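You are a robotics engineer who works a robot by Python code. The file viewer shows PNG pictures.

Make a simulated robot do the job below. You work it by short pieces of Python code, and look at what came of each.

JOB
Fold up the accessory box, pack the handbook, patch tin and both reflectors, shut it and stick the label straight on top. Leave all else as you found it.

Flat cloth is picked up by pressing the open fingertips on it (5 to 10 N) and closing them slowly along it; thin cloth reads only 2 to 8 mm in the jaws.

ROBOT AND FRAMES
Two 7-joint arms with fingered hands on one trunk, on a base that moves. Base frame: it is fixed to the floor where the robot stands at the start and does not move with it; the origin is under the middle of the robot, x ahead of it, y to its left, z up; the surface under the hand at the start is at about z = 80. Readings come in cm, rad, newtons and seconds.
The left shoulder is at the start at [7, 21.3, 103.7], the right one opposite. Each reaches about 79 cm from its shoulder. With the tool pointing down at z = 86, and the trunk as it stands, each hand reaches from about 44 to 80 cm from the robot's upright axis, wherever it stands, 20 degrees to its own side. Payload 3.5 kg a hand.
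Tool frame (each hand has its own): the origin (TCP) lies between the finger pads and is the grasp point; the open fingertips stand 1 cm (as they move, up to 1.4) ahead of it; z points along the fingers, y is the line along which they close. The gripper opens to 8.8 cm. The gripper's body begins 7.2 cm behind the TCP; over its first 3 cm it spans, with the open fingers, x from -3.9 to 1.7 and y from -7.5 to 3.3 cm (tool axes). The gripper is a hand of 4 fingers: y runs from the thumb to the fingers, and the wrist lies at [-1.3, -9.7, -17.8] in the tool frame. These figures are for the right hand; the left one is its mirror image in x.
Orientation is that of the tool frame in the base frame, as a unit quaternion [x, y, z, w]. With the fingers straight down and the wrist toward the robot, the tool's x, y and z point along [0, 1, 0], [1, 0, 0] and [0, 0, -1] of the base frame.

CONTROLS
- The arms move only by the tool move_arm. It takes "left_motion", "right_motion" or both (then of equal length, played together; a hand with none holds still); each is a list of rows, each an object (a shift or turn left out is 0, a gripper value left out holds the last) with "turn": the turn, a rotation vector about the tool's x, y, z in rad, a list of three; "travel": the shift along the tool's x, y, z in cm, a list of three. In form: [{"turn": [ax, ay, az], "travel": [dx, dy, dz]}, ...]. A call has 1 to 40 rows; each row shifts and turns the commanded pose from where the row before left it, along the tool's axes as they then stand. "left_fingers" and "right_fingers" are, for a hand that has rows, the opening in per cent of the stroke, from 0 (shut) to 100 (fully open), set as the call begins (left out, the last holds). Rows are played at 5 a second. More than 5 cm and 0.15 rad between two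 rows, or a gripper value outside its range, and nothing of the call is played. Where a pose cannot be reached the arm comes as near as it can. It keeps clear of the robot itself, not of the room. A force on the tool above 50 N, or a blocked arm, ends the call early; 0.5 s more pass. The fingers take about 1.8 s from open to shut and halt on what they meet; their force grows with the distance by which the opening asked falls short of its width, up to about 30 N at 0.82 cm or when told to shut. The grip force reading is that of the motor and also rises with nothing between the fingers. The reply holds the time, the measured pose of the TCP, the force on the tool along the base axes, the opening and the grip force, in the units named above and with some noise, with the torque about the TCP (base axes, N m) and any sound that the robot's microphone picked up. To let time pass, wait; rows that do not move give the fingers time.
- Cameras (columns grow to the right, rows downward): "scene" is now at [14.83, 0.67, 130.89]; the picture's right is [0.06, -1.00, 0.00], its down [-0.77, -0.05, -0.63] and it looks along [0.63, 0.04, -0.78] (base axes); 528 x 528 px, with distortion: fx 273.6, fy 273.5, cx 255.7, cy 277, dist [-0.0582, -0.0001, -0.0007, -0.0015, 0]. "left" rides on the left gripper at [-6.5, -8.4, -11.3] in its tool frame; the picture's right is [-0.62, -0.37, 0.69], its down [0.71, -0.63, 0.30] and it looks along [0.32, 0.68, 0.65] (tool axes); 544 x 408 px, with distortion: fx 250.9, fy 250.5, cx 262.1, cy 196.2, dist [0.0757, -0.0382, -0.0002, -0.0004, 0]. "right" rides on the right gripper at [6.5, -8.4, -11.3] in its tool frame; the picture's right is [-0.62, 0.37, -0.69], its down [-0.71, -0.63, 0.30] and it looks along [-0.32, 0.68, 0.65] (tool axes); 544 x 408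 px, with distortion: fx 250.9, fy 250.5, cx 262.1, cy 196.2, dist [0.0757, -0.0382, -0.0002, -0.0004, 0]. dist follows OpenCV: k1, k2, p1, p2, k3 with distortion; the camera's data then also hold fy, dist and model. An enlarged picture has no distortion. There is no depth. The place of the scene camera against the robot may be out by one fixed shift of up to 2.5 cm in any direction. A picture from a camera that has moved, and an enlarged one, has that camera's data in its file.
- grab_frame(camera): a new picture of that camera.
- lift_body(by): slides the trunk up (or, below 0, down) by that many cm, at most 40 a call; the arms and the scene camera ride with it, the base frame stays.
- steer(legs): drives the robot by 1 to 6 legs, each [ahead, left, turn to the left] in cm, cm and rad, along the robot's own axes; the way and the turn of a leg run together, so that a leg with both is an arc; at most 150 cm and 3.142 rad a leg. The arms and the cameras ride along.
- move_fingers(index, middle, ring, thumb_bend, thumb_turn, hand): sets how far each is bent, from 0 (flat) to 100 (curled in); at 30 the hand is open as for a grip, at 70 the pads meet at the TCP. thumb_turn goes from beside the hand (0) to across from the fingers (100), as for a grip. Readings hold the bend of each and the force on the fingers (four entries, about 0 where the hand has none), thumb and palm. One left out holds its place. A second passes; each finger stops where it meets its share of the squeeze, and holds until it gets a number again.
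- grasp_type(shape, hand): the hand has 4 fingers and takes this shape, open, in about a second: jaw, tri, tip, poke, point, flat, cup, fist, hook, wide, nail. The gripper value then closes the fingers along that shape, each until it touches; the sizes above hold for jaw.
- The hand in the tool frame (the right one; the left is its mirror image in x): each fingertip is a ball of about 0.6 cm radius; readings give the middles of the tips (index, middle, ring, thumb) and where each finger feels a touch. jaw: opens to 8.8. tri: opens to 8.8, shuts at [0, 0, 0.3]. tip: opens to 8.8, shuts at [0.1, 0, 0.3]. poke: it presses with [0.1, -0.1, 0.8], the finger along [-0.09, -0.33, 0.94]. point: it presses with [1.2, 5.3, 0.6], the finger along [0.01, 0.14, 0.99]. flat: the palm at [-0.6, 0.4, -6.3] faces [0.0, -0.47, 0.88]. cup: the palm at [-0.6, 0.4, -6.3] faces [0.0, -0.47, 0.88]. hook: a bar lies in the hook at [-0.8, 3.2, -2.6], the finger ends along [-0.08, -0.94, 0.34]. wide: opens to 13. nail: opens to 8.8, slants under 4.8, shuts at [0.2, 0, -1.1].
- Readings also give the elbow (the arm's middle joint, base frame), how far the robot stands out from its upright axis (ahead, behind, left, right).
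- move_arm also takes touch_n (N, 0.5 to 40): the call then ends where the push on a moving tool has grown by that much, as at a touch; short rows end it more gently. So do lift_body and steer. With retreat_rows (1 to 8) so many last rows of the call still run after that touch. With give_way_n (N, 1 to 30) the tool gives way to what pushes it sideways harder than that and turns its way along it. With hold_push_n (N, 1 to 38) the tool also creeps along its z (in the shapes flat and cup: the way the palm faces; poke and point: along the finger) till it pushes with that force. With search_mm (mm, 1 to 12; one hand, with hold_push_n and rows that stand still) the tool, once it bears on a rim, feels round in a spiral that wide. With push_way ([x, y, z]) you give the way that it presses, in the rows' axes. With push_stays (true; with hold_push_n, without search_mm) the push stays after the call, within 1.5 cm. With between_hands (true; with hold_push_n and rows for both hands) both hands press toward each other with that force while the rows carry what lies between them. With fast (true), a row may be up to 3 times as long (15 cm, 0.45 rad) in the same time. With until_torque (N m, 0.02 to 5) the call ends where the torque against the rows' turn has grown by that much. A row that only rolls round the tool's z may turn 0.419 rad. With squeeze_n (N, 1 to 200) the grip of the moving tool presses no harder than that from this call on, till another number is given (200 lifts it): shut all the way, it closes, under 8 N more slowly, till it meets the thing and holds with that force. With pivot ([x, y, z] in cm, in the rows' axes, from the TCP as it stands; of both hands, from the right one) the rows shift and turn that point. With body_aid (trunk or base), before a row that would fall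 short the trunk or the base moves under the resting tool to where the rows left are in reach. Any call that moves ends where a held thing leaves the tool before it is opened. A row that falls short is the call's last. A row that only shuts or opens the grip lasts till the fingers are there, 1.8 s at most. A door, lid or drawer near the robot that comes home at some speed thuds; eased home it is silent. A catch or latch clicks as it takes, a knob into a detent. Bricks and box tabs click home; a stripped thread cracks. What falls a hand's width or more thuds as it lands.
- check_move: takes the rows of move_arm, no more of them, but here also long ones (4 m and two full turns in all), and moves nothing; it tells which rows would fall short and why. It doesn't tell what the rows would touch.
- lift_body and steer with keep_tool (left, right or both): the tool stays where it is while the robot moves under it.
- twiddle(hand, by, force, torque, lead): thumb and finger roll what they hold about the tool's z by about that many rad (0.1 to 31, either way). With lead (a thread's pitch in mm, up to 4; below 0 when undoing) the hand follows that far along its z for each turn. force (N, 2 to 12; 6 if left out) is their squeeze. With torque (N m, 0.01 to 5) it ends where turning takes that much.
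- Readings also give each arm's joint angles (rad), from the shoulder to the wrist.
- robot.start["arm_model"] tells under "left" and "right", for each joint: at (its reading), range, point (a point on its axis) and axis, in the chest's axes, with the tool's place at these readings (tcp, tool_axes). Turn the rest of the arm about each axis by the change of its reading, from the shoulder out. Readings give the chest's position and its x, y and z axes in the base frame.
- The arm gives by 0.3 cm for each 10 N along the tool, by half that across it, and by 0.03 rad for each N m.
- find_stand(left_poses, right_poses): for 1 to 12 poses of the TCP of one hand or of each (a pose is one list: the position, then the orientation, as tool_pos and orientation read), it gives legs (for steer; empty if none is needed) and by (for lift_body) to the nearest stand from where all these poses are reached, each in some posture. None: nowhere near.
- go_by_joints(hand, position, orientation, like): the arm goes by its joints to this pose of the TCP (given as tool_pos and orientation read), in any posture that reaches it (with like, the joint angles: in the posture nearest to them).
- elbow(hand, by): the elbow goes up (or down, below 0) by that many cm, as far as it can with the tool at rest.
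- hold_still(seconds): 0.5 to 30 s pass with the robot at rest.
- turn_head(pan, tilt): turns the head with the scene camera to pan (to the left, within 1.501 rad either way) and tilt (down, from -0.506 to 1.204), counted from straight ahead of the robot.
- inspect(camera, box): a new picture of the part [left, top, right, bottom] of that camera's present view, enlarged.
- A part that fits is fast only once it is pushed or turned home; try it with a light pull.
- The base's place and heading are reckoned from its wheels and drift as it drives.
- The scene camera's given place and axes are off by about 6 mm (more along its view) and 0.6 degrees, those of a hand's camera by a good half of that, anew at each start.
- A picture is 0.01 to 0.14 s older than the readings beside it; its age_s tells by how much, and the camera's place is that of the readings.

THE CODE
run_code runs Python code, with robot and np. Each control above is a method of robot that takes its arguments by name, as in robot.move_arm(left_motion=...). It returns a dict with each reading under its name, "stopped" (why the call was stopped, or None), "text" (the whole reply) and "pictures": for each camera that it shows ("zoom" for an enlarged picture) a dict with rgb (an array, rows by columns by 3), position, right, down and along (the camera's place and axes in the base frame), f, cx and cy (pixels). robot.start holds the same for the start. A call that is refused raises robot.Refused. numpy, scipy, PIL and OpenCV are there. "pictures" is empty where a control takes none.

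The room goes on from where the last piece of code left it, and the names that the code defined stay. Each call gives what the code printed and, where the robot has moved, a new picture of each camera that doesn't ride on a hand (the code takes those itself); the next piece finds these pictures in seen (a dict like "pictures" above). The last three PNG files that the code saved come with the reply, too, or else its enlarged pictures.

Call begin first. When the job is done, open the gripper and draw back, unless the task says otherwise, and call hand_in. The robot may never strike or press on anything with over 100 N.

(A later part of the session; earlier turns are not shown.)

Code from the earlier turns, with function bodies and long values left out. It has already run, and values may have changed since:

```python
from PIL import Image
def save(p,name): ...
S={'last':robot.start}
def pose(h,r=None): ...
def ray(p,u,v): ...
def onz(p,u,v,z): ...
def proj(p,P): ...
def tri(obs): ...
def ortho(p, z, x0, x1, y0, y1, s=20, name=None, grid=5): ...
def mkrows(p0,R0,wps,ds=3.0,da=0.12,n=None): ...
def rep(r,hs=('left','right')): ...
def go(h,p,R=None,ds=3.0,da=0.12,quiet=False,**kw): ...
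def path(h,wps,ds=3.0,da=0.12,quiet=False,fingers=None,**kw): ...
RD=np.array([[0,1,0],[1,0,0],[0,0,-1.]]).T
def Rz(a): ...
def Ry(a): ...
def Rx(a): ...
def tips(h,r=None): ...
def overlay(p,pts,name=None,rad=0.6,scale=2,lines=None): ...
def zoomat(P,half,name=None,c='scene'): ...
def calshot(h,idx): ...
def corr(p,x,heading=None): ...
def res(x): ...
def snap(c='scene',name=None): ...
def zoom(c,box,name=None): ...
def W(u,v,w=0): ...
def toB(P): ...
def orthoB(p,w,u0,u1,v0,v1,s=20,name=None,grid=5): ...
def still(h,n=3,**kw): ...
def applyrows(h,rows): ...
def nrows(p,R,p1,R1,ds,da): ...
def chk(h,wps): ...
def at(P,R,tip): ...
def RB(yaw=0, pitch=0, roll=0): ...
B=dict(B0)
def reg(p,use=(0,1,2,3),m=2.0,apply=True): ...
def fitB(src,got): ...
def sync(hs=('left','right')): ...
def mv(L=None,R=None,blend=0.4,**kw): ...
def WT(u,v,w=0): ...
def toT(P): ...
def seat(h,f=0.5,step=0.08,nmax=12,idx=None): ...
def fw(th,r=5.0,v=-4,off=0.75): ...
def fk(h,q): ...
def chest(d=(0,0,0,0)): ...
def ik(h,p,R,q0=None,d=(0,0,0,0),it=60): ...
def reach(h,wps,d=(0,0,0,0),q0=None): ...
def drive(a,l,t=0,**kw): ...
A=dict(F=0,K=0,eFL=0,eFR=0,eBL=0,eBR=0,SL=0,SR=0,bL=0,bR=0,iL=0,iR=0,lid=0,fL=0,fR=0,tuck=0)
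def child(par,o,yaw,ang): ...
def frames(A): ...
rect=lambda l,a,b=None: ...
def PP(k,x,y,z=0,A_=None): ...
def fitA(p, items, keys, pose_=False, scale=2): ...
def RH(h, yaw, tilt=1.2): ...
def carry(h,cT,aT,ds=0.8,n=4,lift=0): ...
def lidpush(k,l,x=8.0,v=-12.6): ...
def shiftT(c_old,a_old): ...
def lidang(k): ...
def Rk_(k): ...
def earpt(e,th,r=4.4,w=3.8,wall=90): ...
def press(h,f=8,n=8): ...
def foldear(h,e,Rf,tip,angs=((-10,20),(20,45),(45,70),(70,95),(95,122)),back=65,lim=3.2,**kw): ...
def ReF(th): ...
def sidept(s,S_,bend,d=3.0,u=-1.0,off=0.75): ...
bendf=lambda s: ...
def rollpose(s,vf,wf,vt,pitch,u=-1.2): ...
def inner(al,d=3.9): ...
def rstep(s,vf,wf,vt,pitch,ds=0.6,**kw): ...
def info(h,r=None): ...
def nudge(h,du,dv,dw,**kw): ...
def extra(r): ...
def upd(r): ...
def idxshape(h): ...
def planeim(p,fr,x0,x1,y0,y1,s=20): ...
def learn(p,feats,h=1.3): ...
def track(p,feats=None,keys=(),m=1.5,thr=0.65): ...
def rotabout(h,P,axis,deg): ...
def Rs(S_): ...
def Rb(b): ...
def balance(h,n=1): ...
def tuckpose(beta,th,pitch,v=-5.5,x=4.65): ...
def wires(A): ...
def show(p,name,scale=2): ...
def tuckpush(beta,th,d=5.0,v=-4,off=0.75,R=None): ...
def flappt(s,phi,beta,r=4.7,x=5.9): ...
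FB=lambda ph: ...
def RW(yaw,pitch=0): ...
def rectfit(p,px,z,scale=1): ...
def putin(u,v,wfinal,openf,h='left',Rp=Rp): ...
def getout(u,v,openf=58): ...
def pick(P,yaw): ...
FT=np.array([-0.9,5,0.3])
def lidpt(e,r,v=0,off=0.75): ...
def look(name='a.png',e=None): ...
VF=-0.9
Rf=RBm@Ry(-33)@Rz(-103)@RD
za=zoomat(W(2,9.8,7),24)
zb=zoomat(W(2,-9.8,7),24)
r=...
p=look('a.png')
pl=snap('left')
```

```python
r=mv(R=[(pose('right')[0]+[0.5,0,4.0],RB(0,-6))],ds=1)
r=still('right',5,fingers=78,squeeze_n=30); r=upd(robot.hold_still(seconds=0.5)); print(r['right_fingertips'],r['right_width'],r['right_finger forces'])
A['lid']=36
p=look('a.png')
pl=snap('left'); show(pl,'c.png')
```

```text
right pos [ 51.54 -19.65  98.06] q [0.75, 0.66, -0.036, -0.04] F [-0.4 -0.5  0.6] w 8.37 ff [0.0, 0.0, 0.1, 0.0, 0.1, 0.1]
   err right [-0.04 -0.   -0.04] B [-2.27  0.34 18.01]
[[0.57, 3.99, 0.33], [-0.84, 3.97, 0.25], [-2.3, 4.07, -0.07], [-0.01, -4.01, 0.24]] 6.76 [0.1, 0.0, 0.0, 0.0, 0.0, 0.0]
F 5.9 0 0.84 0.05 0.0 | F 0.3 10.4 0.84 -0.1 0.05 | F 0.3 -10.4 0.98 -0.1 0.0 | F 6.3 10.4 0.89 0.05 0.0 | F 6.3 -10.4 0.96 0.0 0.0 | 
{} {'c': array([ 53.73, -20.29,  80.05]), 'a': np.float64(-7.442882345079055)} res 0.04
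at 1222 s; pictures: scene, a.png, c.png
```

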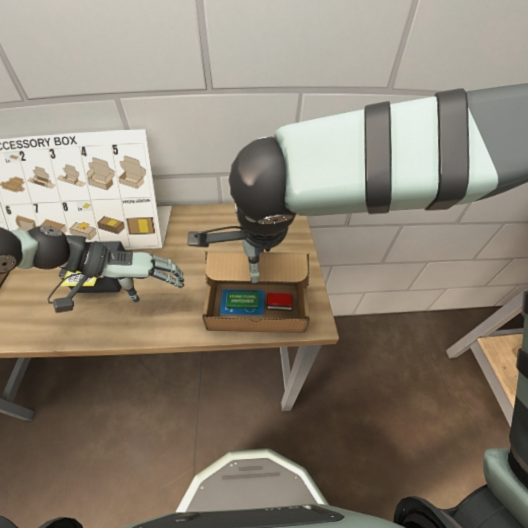

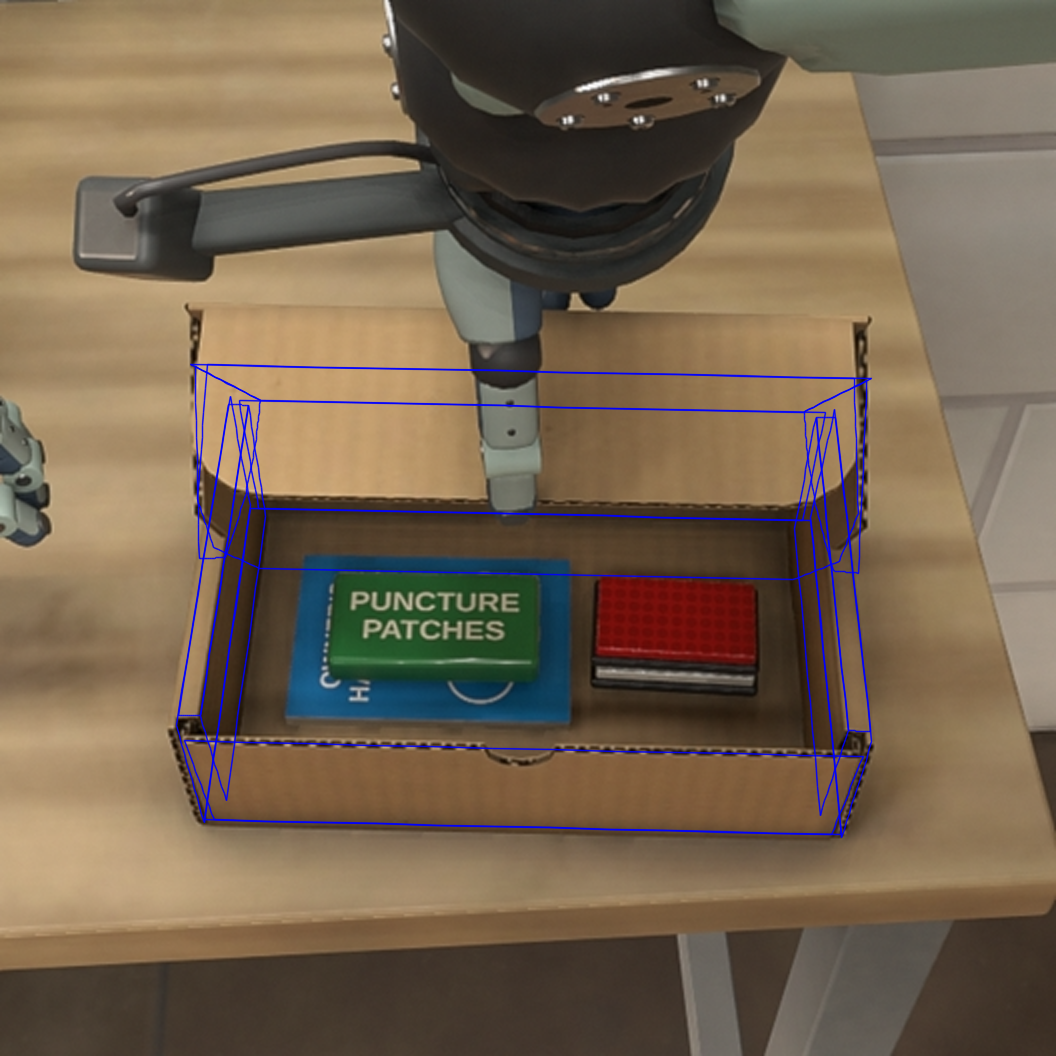

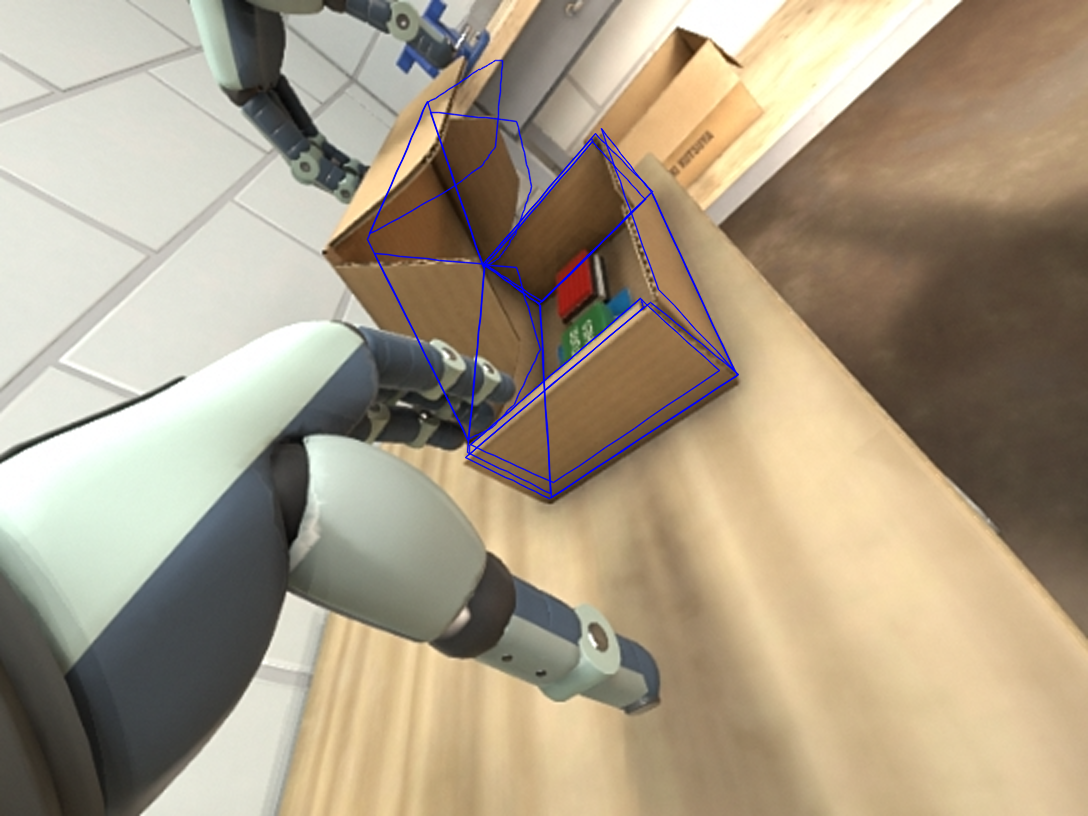

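```python
fitA(p,[('lid',13.03,9.75,190,308),('lid',13.03,-9.75,868,322),('tuck',5.95,7.4,262,497),('tuck',5.95,-7.4,795,505)],['lid','tuck'])
from scipy.optimize import brentq
def cage(e,th,d,s=8.0,v=0.0,H=(6.68,6.6),offT=0.75,offF=0.75,zt=0.27,verbose=False):
    er=np.radians(e); g=np.radians(th-e); H=np.array(H)
    ld=np.array([-np.cos(er),np.sin(er)]); ln=np.array([np.sin(er),np.cos(er)])
    T_=H+13.03*ld; td=np.array([-np.cos(g),-np.sin(g)]); tn=np.array([-np.sin(g),np.cos(g)])
    th_=T_+d*td+offT*tn
    rr=brentq(lambda r_:np.linalg.norm(H+r_*ld+offF*ln-th_)-s,0,13)
    f=H+rr*ld+offF*ln; pit=np.degrees(np.arctan2(*(f-th_)[::-1]))
    if verbose: print('e',e,'th',th,'r %.1f pitch %.1f'%(rr,pit),'thumb',th_,'finger',f,'tip',T_+5.95*td)
    M=(f+th_)/2
    return at(W(M[0],v,M[1]),RB(0,pit),[0,0,zt])
path=[(62,76,4.8),(55,77,4.7),(48,78,4.6),(41,79,4.5),(34,80,4.4)]
wr=[cage(*q,verbose=True) for q in path]
w0=(wr[0][0]+[0,0,2.0],wr[0][1])
print(chk('right',[w0]+wr))
for q in [(31,90,4.4),(30,100,4.4),(24,100,4.4)]: cage(*q,verbose=True)
```

```text
{'lid': 28.6, 'tuck': 74.5} {'c': array([ 53.73, -20.29,  80.05]), 'a': np.float64(-7.442882345079055)} res 0.14
e 62 th 76 r 8.9 pitch -21.2 thumb [-4.28 17.67] finger [ 3.18 14.78] tip [-5.21 16.67]
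e 55 th 77 r 8.7 pitch -14.8 thumb [-5.43 16.21] finger [ 2.3  14.16] tip [-6.31 15.04]
e 48 th 78 r 8.6 pitch -8.5 thumb [-6.4  14.63] finger [ 1.52 13.46] tip [-7.19 13.31]
e 41 th 79 r 8.4 pitch -2.1 thumb [-7.16 12.97] finger [ 0.83 12.68] tip [-7.84 11.49]
e 34 th 80 r 8.3 pitch 4.3 thumb [-7.72 11.24] finger [ 0.26 11.84] tip [-8.26  9.61]
every row is in reach
right fingertips at the last pose, as now bent (base frame): [[54.1, -19.8, 91.9], [53.9, -21.2, 91.9], [53.8, -22.6, 92.2], [46.1, -19.3, 91.4]]
e 31 th 90 r 7.7 pitch 9.1 thumb [-7.4   9.93] finger [ 0.5  11.19] tip [-7.55  8.21]
e 30 th 100 r 6.9 pitch 10.7 thumb [-6.81  9.24] finger [ 1.05 10.72] tip [-6.64  7.52]
e 24 th 100 r 6.9 pitch 16.7 thumb [-7.02  7.81] finger [ 0.65 10.11] tip [-6.66  6.13]
at 1224 s; pictures: scene
```

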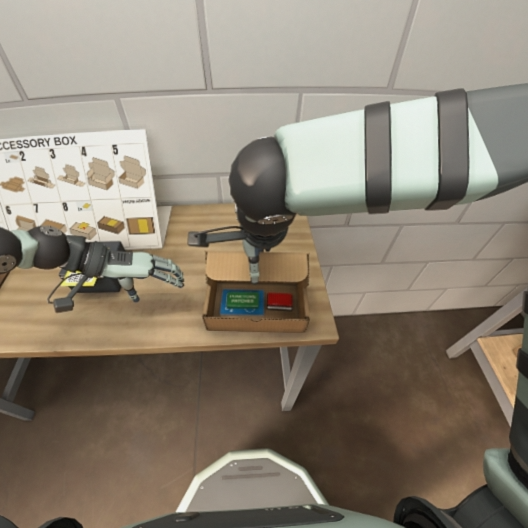

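```python
wr=[cage(*q,v=0.3) for q in path]
r=mv(R=[(wr[0][0]+[0.3,0,1.8],wr[0][1])],ds=1)
r=mv(R=wr[:3],ds=0.5,touch_n=7)
print(r['right_fingertips'],r['right_touch'])
pl=snap('left'); A['lid']=42; A['tuck']=78; show(pl,'b.png')
if not r['stopped']:
    r=mv(R=wr[3:],ds=0.5,touch_n=7)
    print(r['right_fingertips'],r['right_touch'])
    A['lid']=56; A['tuck']=80
p=look('a.png')
pl=snap('left'); show(pl,'c.png')
```

```text
right pos [ 53.64 -19.91  98.3 ] q [0.738, 0.649, -0.121, -0.138] F [-0.6  0.6  0. ] w 6.76 ff [0.0, 0.1, 0.0, 0.1, 0.0, 0.0]
   err right [ 0.01  0.02 -0.03] B [-0.14  0.36 18.25]
right pos [ 51.47 -19.55  94.43] q [0.749, 0.658, -0.048, -0.056] F [-0.1  0.1  2.1] w 7.01 ff [0.2, 0.3, 0.0, 0.0, 0.8, 0.0]
   err right [0.08 0.13 0.07] B [-2.34  0.44 14.38]
[[0.5, 4.04, 0.37], [-0.84, 3.97, 0.25], [-2.3, 4.07, -0.07], [-0.06, -4.17, 0.33]] [None, None, None, [-0.09, -3.86, 0.66]]
right pos [ 49.98 -19.55  91.96] q [0.75, 0.66, 0.026, 0.028] F [-0.3  1.   2.8] w 6.89 ff [0.4, 0.7, 0.3, 0.1, 0.8, 0.0]
   err right [-0.08 -0.04  0.1 ] B [-3.82  0.25 11.91]
[[0.52, 3.77, 0.46], [-0.94, 3.76, 0.26], [-2.35, 3.39, 0.03], [-0.16, -4.09, 0.26]] [[0.5, 3.48, 0.75], [-0.86, 3.4, 0.66], [-2.29, 3.02, 0.36], [-0.14, -3.63, 0.76]]
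F 5.9 0 0.44 0.05 0.0 | F 0.3 10.4 0.89 -0.1 0.0 | F 0.3 -10.4 0.98 -0.05 0.0 | F 6.3 10.4 0.89 0.05 0.0 | F 6.3 -10.4 0.96 0.05 0.0 | 
{} {'c': array([ 53.73, -20.29,  80.05]), 'a': np.float64(-7.471790564445854)} res 0.03
at 1233 s; pictures: scene, b.png, a.png, c.png
```

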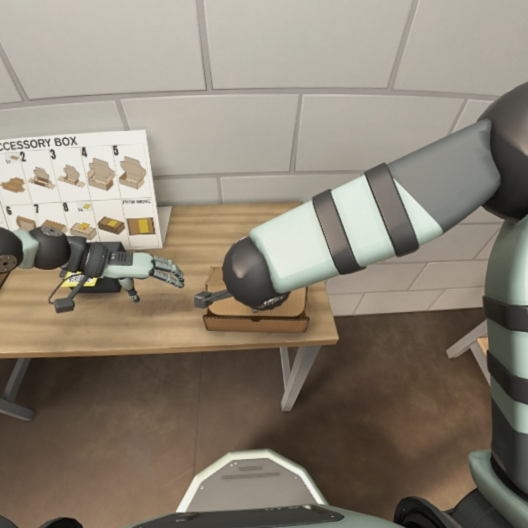

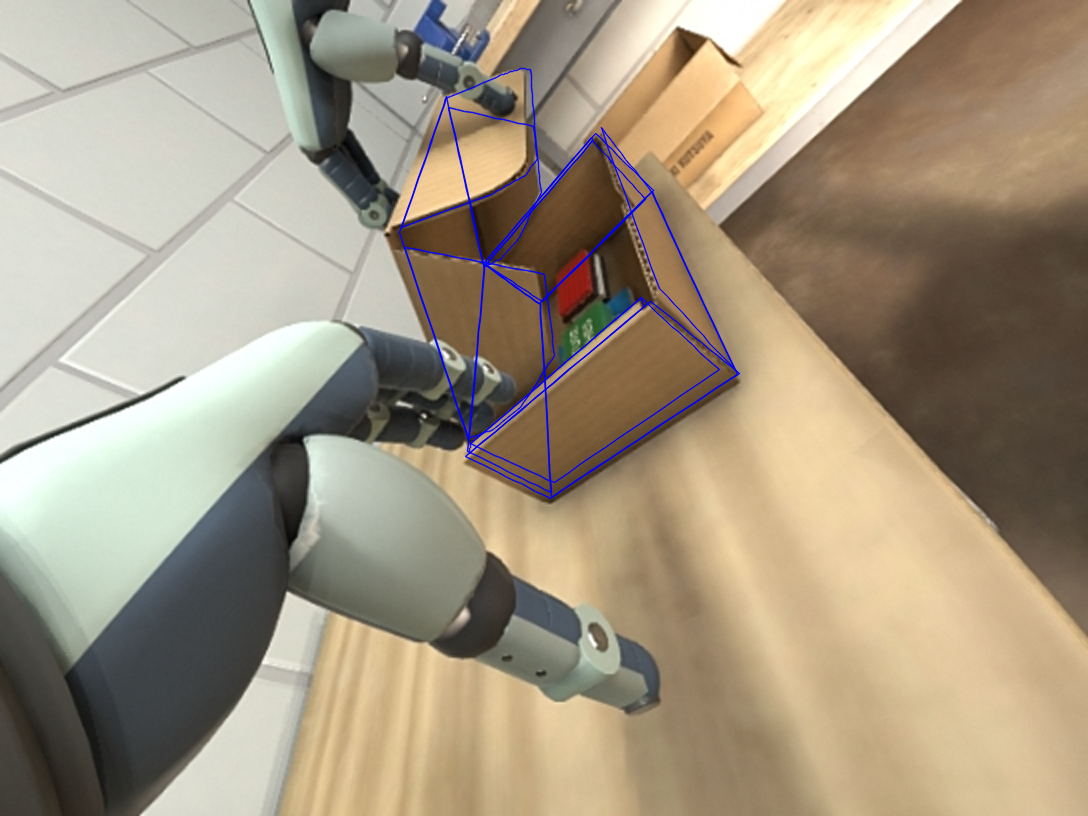

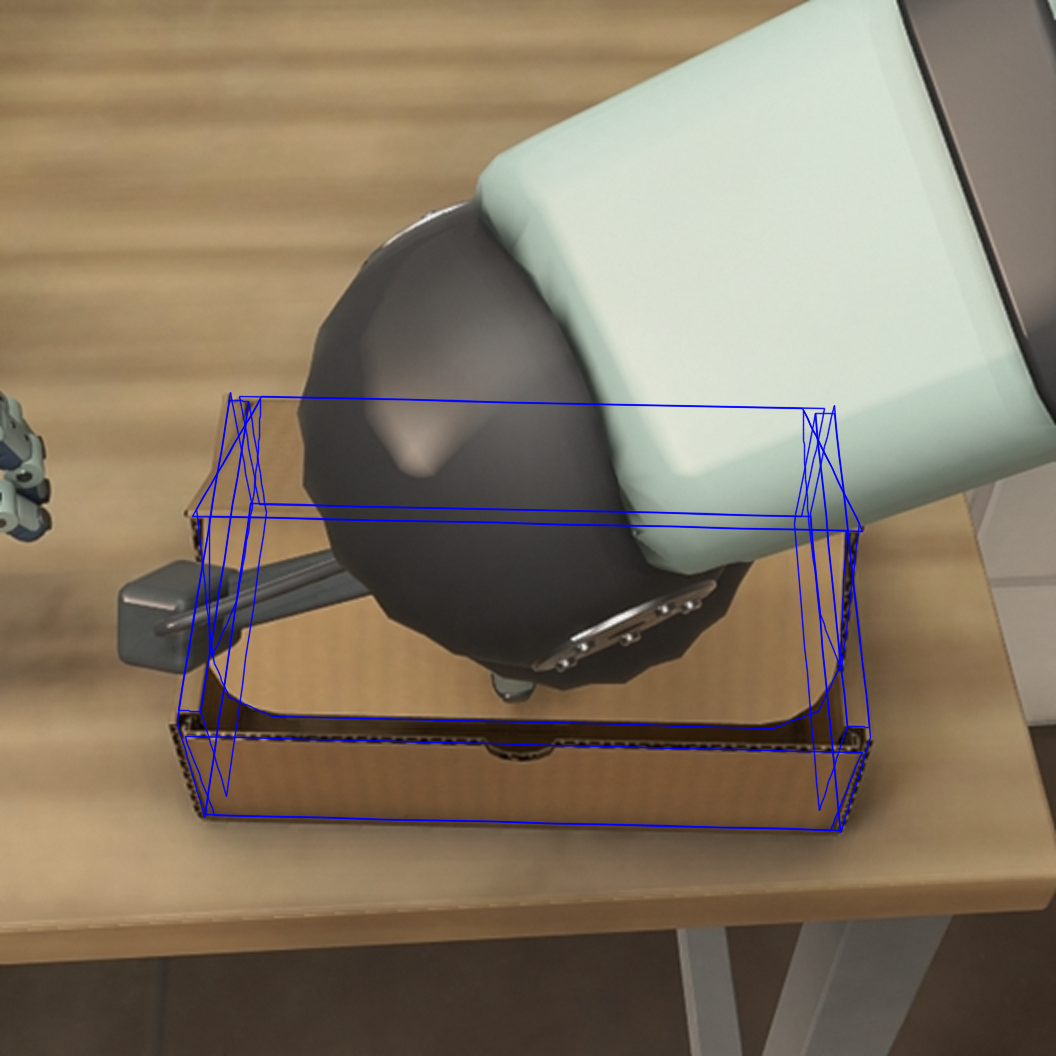

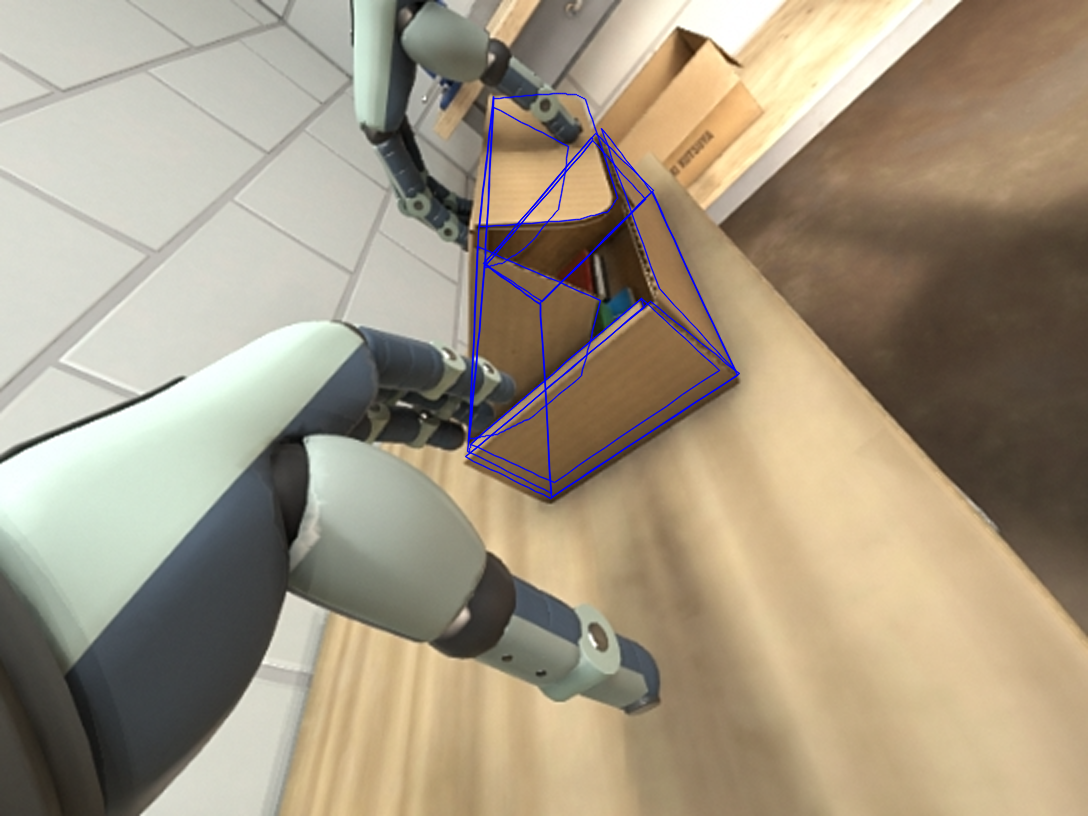

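```python
Rs=Rz(B['a'])@Ry(8)@Rz(-87)@RD
tl=np.array(S['last']['left_fingertips']); print((Rz(B['a']).T@Rs@tl.T).T.round(2))
wl=[(W(8,19,12),RB(-85,5)),(W(10,0.5,10),Rs),(W(9.3,0.5,5.6),Rs),(W(7.8,0.5,5.6),Rs)]
t=chk('left',wl); print(t)
if t.startswith('every'):
    r=mv(L=wl[:3],ds=2)
    r=mv(L=wl[3:],ds=0.3,touch_n=1.5)
    print([toB(t) for t in tips('left')],r['left_touch'])
    p=look('a.png')
    pl=snap('left'); show(pl,'b.png')
    pr=snap('right'); show(pr,'c.png')
```

```text
[[-0.26 -4.93 -0.13]
 [ 1.17 -4.97 -0.48]
 [ 2.66 -5.02 -0.3 ]
 [-0.28  5.03 -0.15]]
every row is in reach
left fingertips at the last pose, as now bent (base frame): [[60.7, -25.7, 85.4], [62.1, -25.9, 85.0], [63.4, -26.1, 85.2], [62.0, -15.8, 85.5]]
left pos [ 63.18 -21.26  85.65] q [0.997, -0.041, -0.072, -0.006] F [-0.2  0.4 -0.3] w 8.1 ff [0.0, 0.1, 0.1, 0.0, 0.0, 0.0]
   err left [ 0.16 -0.26  0.  ] B [9.5  0.27 5.6 ]
left pos [ 61.48 -20.72  85.55] q [0.997, -0.037, -0.069, -0.007] F [ 0.  -0.8  0.4] w 8.1 ff [0.0, 0.0, 0.0, 0.0, 0.0, 0.0]
   err left [-0.05  0.09 -0.1 ] B [7.74 0.58 5.5 ]
Traceback (most recent call last):
  File "code129", line 8, in <module>
    print([toB(t) for t in tips('left')],r['left_touch'])
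                                         ~^^^^^^^^^^^^^^
KeyError: 'left_touch'
at 1242 s; pictures: scene
```

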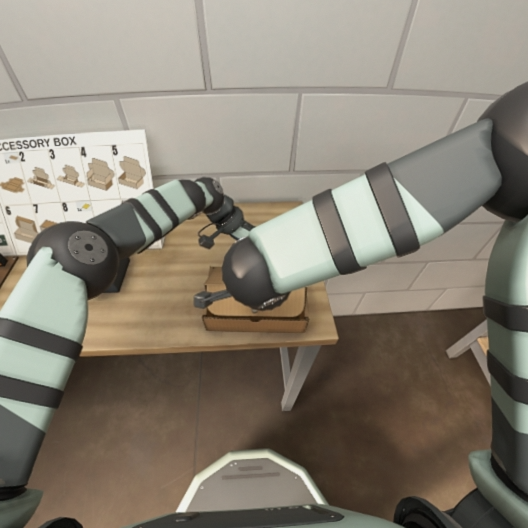

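```python
print([toB(t) for t in tips('left')],[toB(t) for t in tips('right')])
p=look('a.png')
pl=snap('left'); show(pl,'b.png')
pr=snap('right'); show(pr,'c.png')
```

```text
[array([ 7.5 , -4.35,  5.36]), array([ 8.93, -4.39,  5.02]), array([10.42, -4.43,  5.19]), array([7.44, 5.61, 5.36])] [array([ 0.05,  0.6 , 11.8 ]), array([-0.  , -0.77, 11.87]), array([-0.38, -2.19, 12.08]), array([-7.81,  0.18, 11.3 ])]
F 5.9 0 0.45 0.05 0.0 | F 0.3 10.4 0.87 -0.05 0.05 | F 0.3 -10.4 0.95 -0.05 0.0 | F 6.3 10.4 0.9 0.1 0.0 | F 6.3 -10.4 0.94 0.05 0.05 | 
{} {'c': array([ 53.73, -20.31,  80.05]), 'a': np.float64(-7.440891440788624)} res 0.03
at 1245 s; pictures: a.png, b.png, c.png
```

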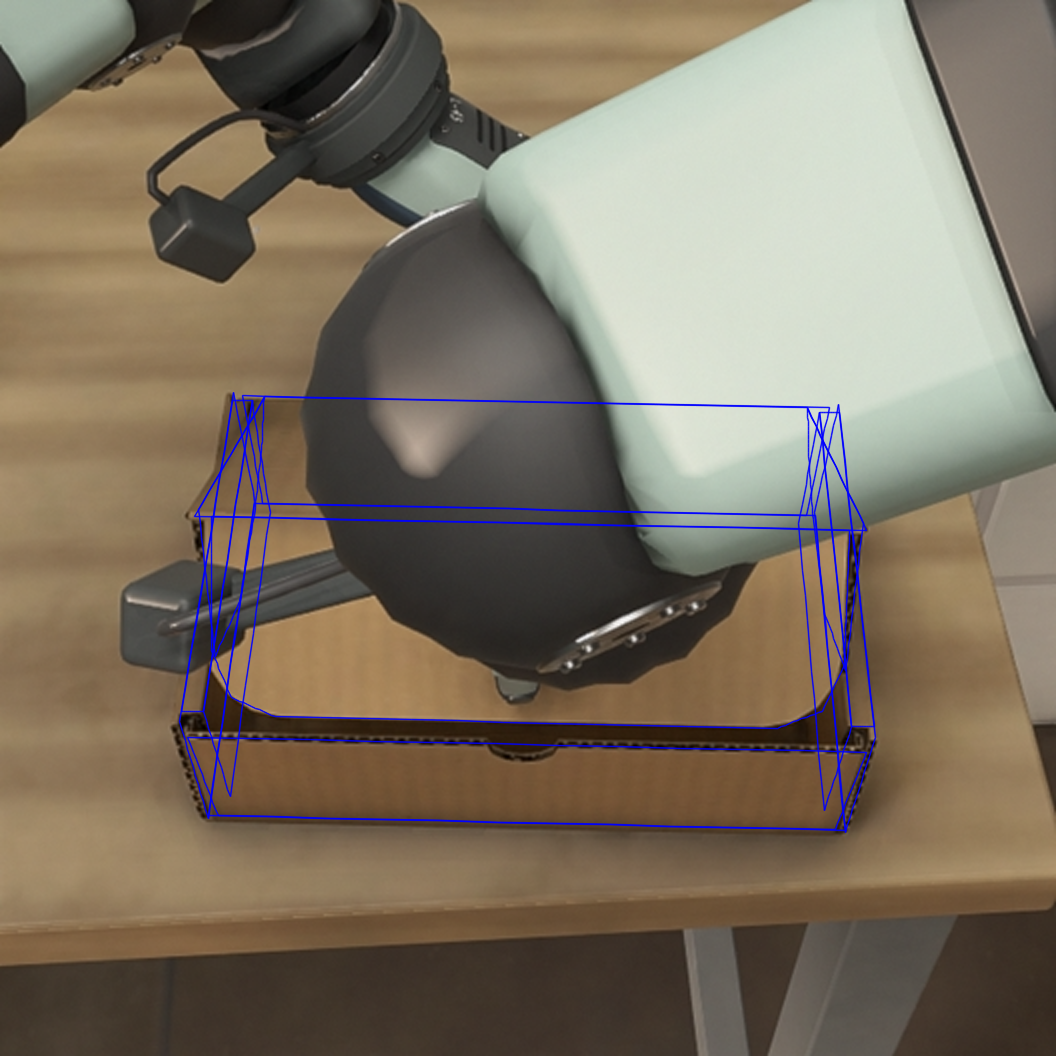

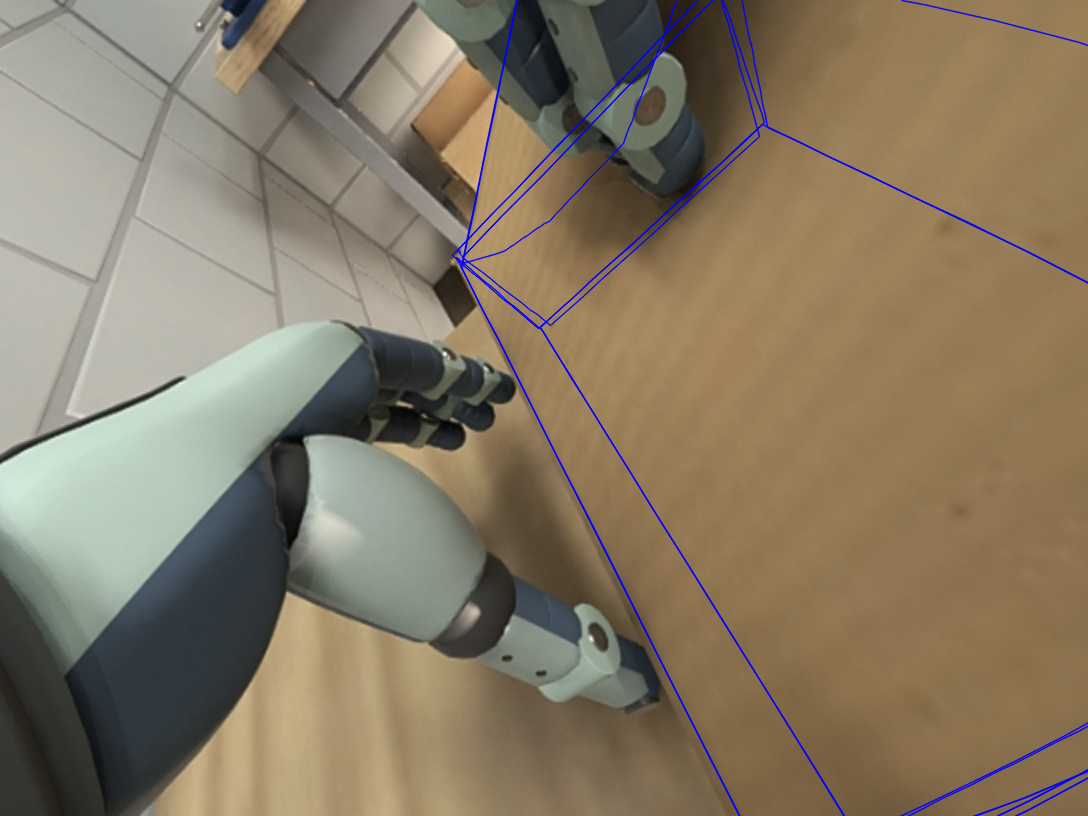

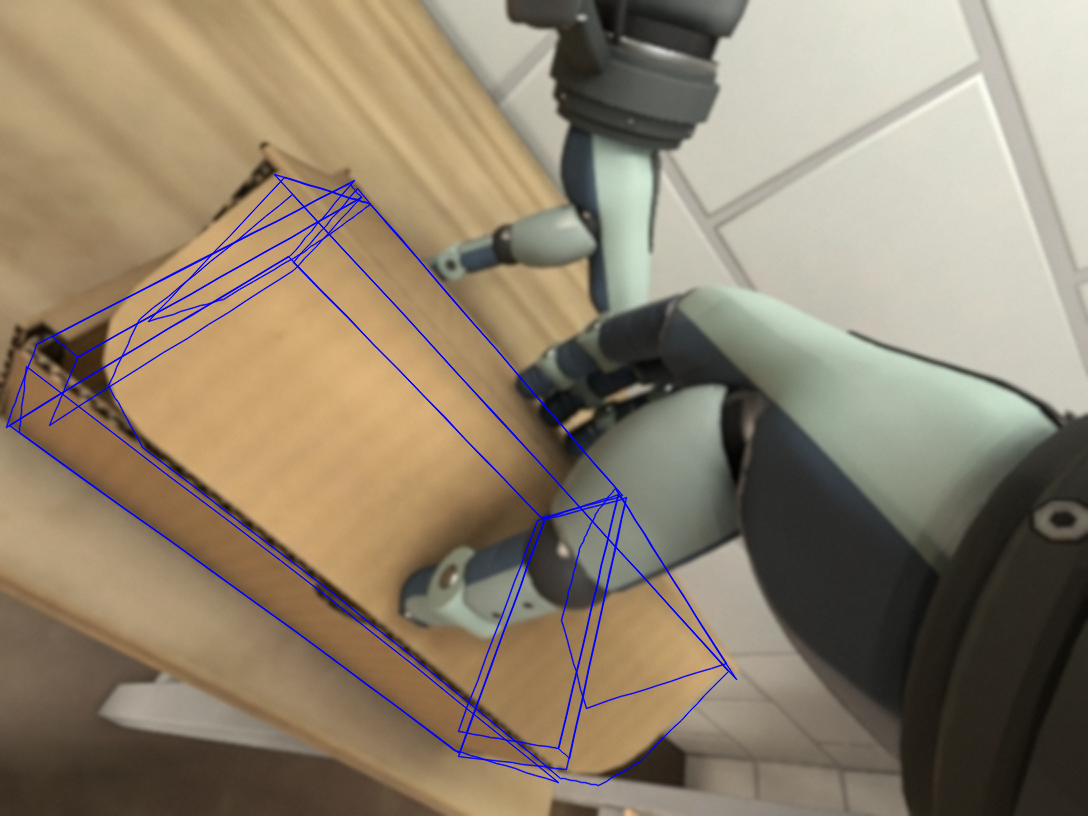

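```python
def st():
    r=S['last']; print('R tips',[toB(t).round(2).tolist() for t in tips('right')],r['right_finger forces'],r['right_contact_force'],'| L',[toB(t).round(2).tolist() for t in tips('left')[[0,3]]],r['left_finger forces'])
r=mv(R=[cage(31.5,90,4.4,v=0.3)],ds=0.3,da=0.03,touch_n=8); st()
r=mv(R=[cage(30,99,4.4,v=0.3)],ds=0.3,da=0.03,touch_n=8); st()
A['lid']=60; A['tuck']=97
p=look('a.png')
pr=snap('right'); show(pr,'c.png')
```

```text
right pos [ 50.35 -19.57  91.12] q [0.749, 0.659, 0.048, 0.054] F [-1.4  0.9  1.4] w 6.66 ff [0.0, 0.2, 0.1, 0.0, 1.8, 0.1]
   err right [ 0.   -0.    0.16] B [-3.45  0.3  11.07]
R tips [[0.43, 0.86, 11.14], [0.27, -0.55, 11.3], [-0.09, -2.04, 11.53], [-7.57, 0.3, 10.2]] [0.0, 0.2, 0.1, 0.0, 1.8, 0.1] [-1.4, 0.9, 1.4] | L [[7.43, -4.34, 5.52], [7.4, 5.63, 5.51]] [0.0, 0.0, 0.0, 0.1, 0.1, 0.1]
right pos [ 50.79 -19.65  90.46] q [0.748, 0.658, 0.061, 0.069] F [-2.   0.3  2.8] w 6.66 ff [0.1, 0.5, 0.0, 0.0, 2.1, 0.1]
   err right [-0.01 -0.02  0.13] B [-3.    0.28 10.41]
R tips [[0.87, 0.83, 10.63], [0.7, -0.58, 10.79], [0.34, -2.07, 11.0], [-7.14, 0.27, 9.37]] [0.1, 0.5, 0.0, 0.0, 2.1, 0.1] [-2.0, 0.3, 2.8] | L [[7.44, -4.32, 5.54], [7.41, 5.64, 5.53]] [0.0, 0.0, 0.0, 0.0, 0.3, 0.0]
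F 5.9 0 0.17 -1.5 1.5 | F 0.3 10.4 0.9 0.75 -0.15 | F 0.3 -10.4 0.95 0.9 0.15 | F 6.3 10.4 0.9 0.8 -0.2 | F 6.3 -10.4 0.56 0.3 -1.15 | 
{} {'c': array([ 54.09, -20.34,  80.05]), 'a': np.float64(-7.534771632046974)} res 0.03
at 1251 s; pictures: scene, a.png, c.png
```

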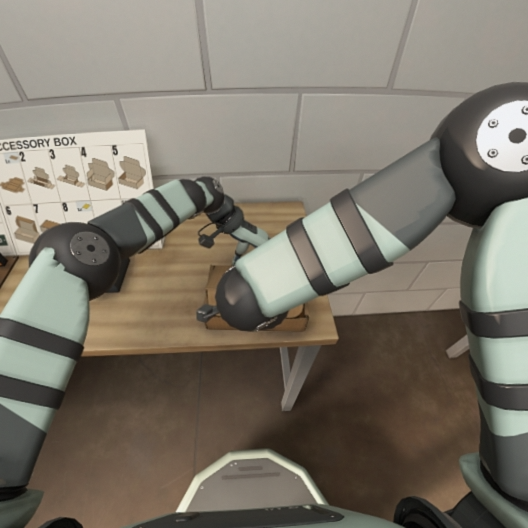

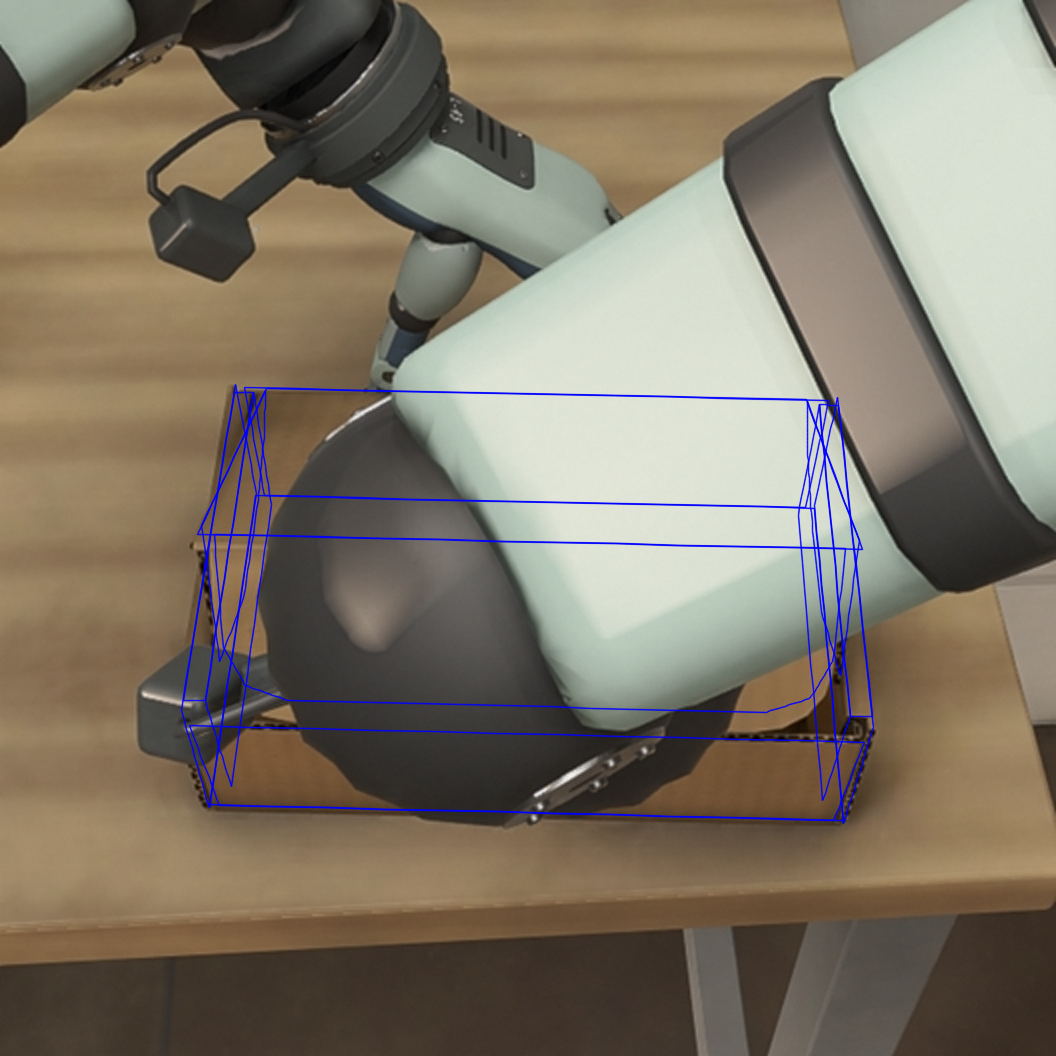

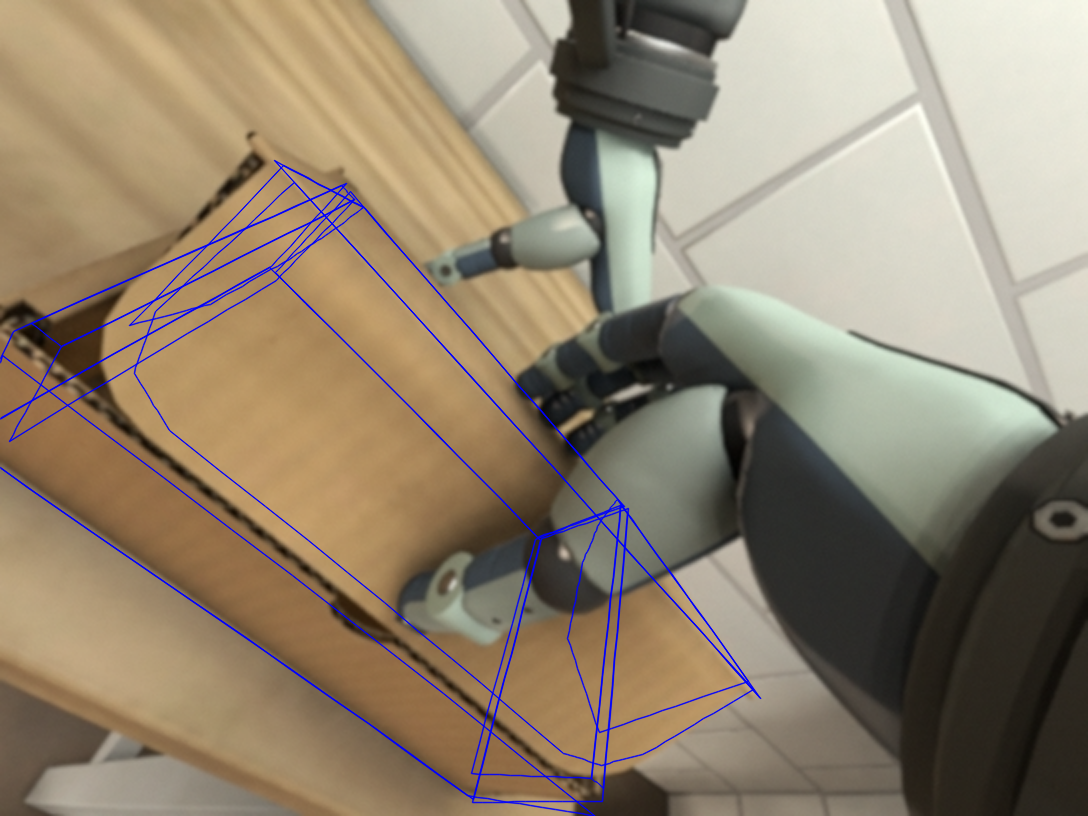

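```python
st()
r=mv(R=[cage(30,100,4.4,v=0.3)],ds=0.2,da=0.03,touch_n=8); st()
A['lid']=60; A['tuck']=97
p=look('a.png')
pr=snap('right'); show(pr,'c.png')
z=zoomat(W(-7,-9,7),20,'b.png')
```

```text
R tips [[0.51, 0.82, 10.63], [0.34, -0.59, 10.79], [-0.02, -2.08, 11.0], [-7.5, 0.24, 9.37]] [0.1, 0.5, 0.0, 0.0, 2.1, 0.1] [-2.0, 0.3, 2.8] | L [[7.08, -4.33, 5.54], [7.04, 5.63, 5.53]] [0.0, 0.0, 0.0, 0.0, 0.3, 0.0]
right pos [ 51.41 -19.71  90.35] q [0.748, 0.657, 0.062, 0.069] F [-2.  -0.2  1.9] w 6.64 ff [0.0, 0.1, 0.1, 0.0, 2.4, 0.1]
   err right [ 0.19 -0.05  0.06] B [-2.74  0.28 10.3 ]
R tips [[1.13, 0.84, 10.53], [0.97, -0.58, 10.68], [0.6, -2.07, 10.89], [-6.88, 0.27, 9.26]] [0.0, 0.1, 0.1, 0.0, 2.4, 0.1] [-2.0, -0.2, 1.9] | L [[7.1, -4.33, 5.53], [7.18, 5.64, 5.57]] [0.4, 0.0, 0.1, 0.0, 0.8, 0.0]
F 5.9 0 0.2 -0.05 1.45 | F 0.3 10.4 0.89 0.4 -0.05 | F 0.3 -10.4 0.94 0.25 0.05 | F 6.3 10.4 0.89 0.5 -0.1 | F 6.3 -10.4 0.55 0.95 -0.9 | 
{} {'c': array([ 54.24, -20.34,  80.05]), 'a': np.float64(-7.270449764226047)} res 0.03
at 1254 s; pictures: scene, a.png, c.png, b.png
```

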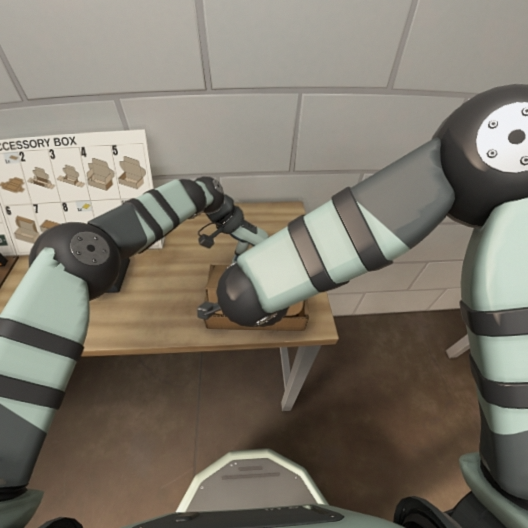

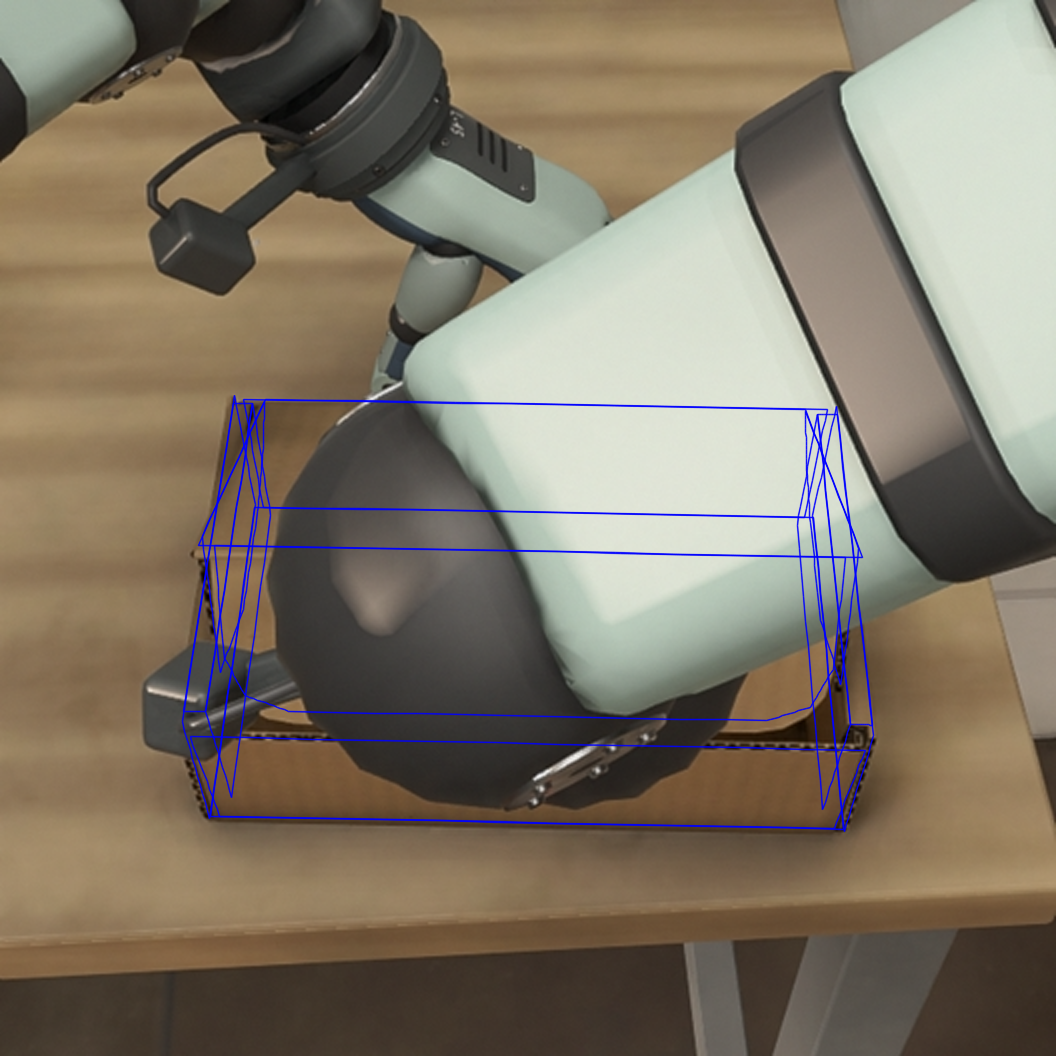

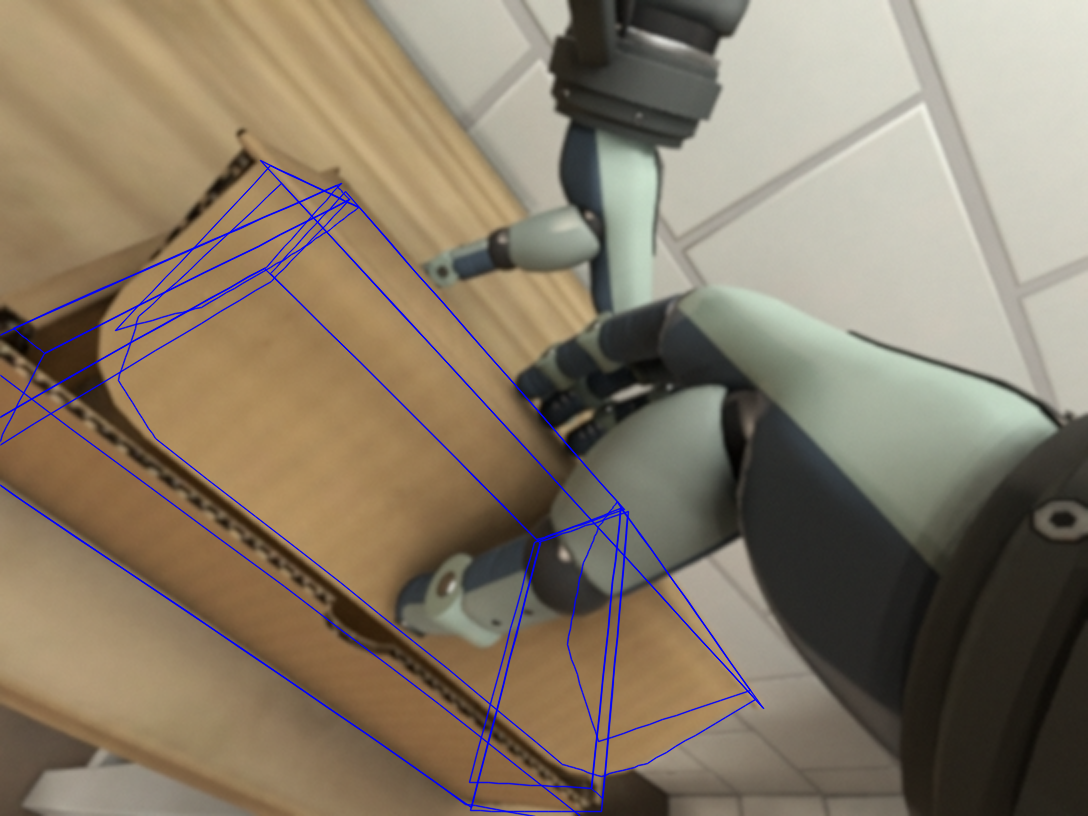

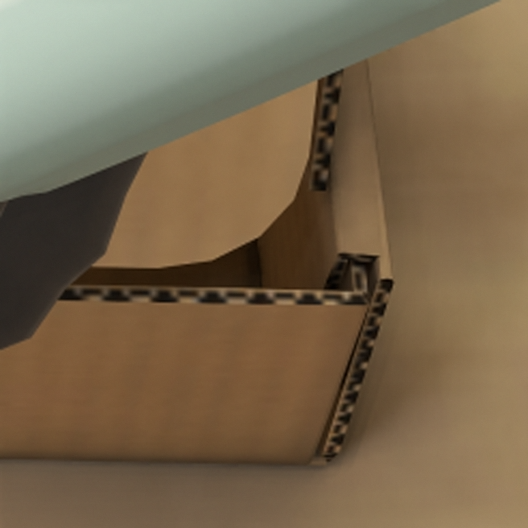

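```python
r=mv(R=[cage(29.5,101.5,4.4,v=0.3)],ds=0.2,da=0.03,touch_n=8); st()
r=mv(R=[cage(27,101.5,4.4,v=0.3),cage(25,101.5,4.3,v=0.3)],ds=0.2,da=0.03,touch_n=3); st()
A['lid']=65; A['tuck']=99
p=look('a.png')
pr=snap('right'); save(pr,'c.png')
z=zoomat(W(-7,-9,7),20,'b.png')
```

```text
right pos [ 51.25 -19.72  90.22] q [0.748, 0.657, 0.063, 0.071] F [-1.4 -0.3  1.2] w 6.91 ff [0.0, 0.1, 0.0, 0.0, 2.3, 0.1]
STOPPED stopped in row 2 (right hand): the held thing left the tool; the commanded pose is now the measured one
   err right [0. 0. 0.] B [-3.05  0.24 10.17]
R tips [[0.92, 0.63, 10.54], [0.95, -0.72, 10.62], [0.87, -2.01, 10.93], [-7.18, 0.25, 9.11]] [0.0, 0.1, 0.0, 0.0, 2.3, 0.1] [-1.4, -0.3, 1.2] | L [[6.95, -4.38, 5.51], [6.98, 5.48, 5.57]] [1.0, 0.0, 0.0, 0.0, 1.2, 0.0]
right pos [ 51.22 -19.67  89.47] q [0.744, 0.656, 0.083, 0.095] F [-1.9  0.7  1.5] w 6.85 ff [0.0, 0.1, 0.1, 0.0, 2.6, 0.0]
   err right [-0.02 -0.02  0.04] B [-3.08  0.28  9.42]
R tips [[0.86, 0.69, 10.04], [0.89, -0.66, 10.13], [0.79, -1.95, 10.43], [-6.93, 0.32, 8.18]] [0.0, 0.1, 0.1, 0.0, 2.6, 0.0] [-1.9, 0.7, 1.5] | L [[6.92, -3.63, 5.12], [6.89, 5.2, 5.56]] [1.0, 0.0, 0.1, 0.0, 1.7, 0.0]
F 5.9 0 0.1 1.4 -0.6 | F 0.3 10.4 0.9 -0.05 0.0 | F 0.3 -10.4 0.7 0.1 -1.5 | F 6.3 10.4 0.92 0.05 0.0 | F 6.3 -10.4 0.45 0.7 0.1 | 
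{} {'c': array([ 54.22, -19.81,  80.05]), 'a': np.float64(-7.109201695917854)} res 1.03
at 1258 s; pictures: scene, a.png, c.png, b.png
```

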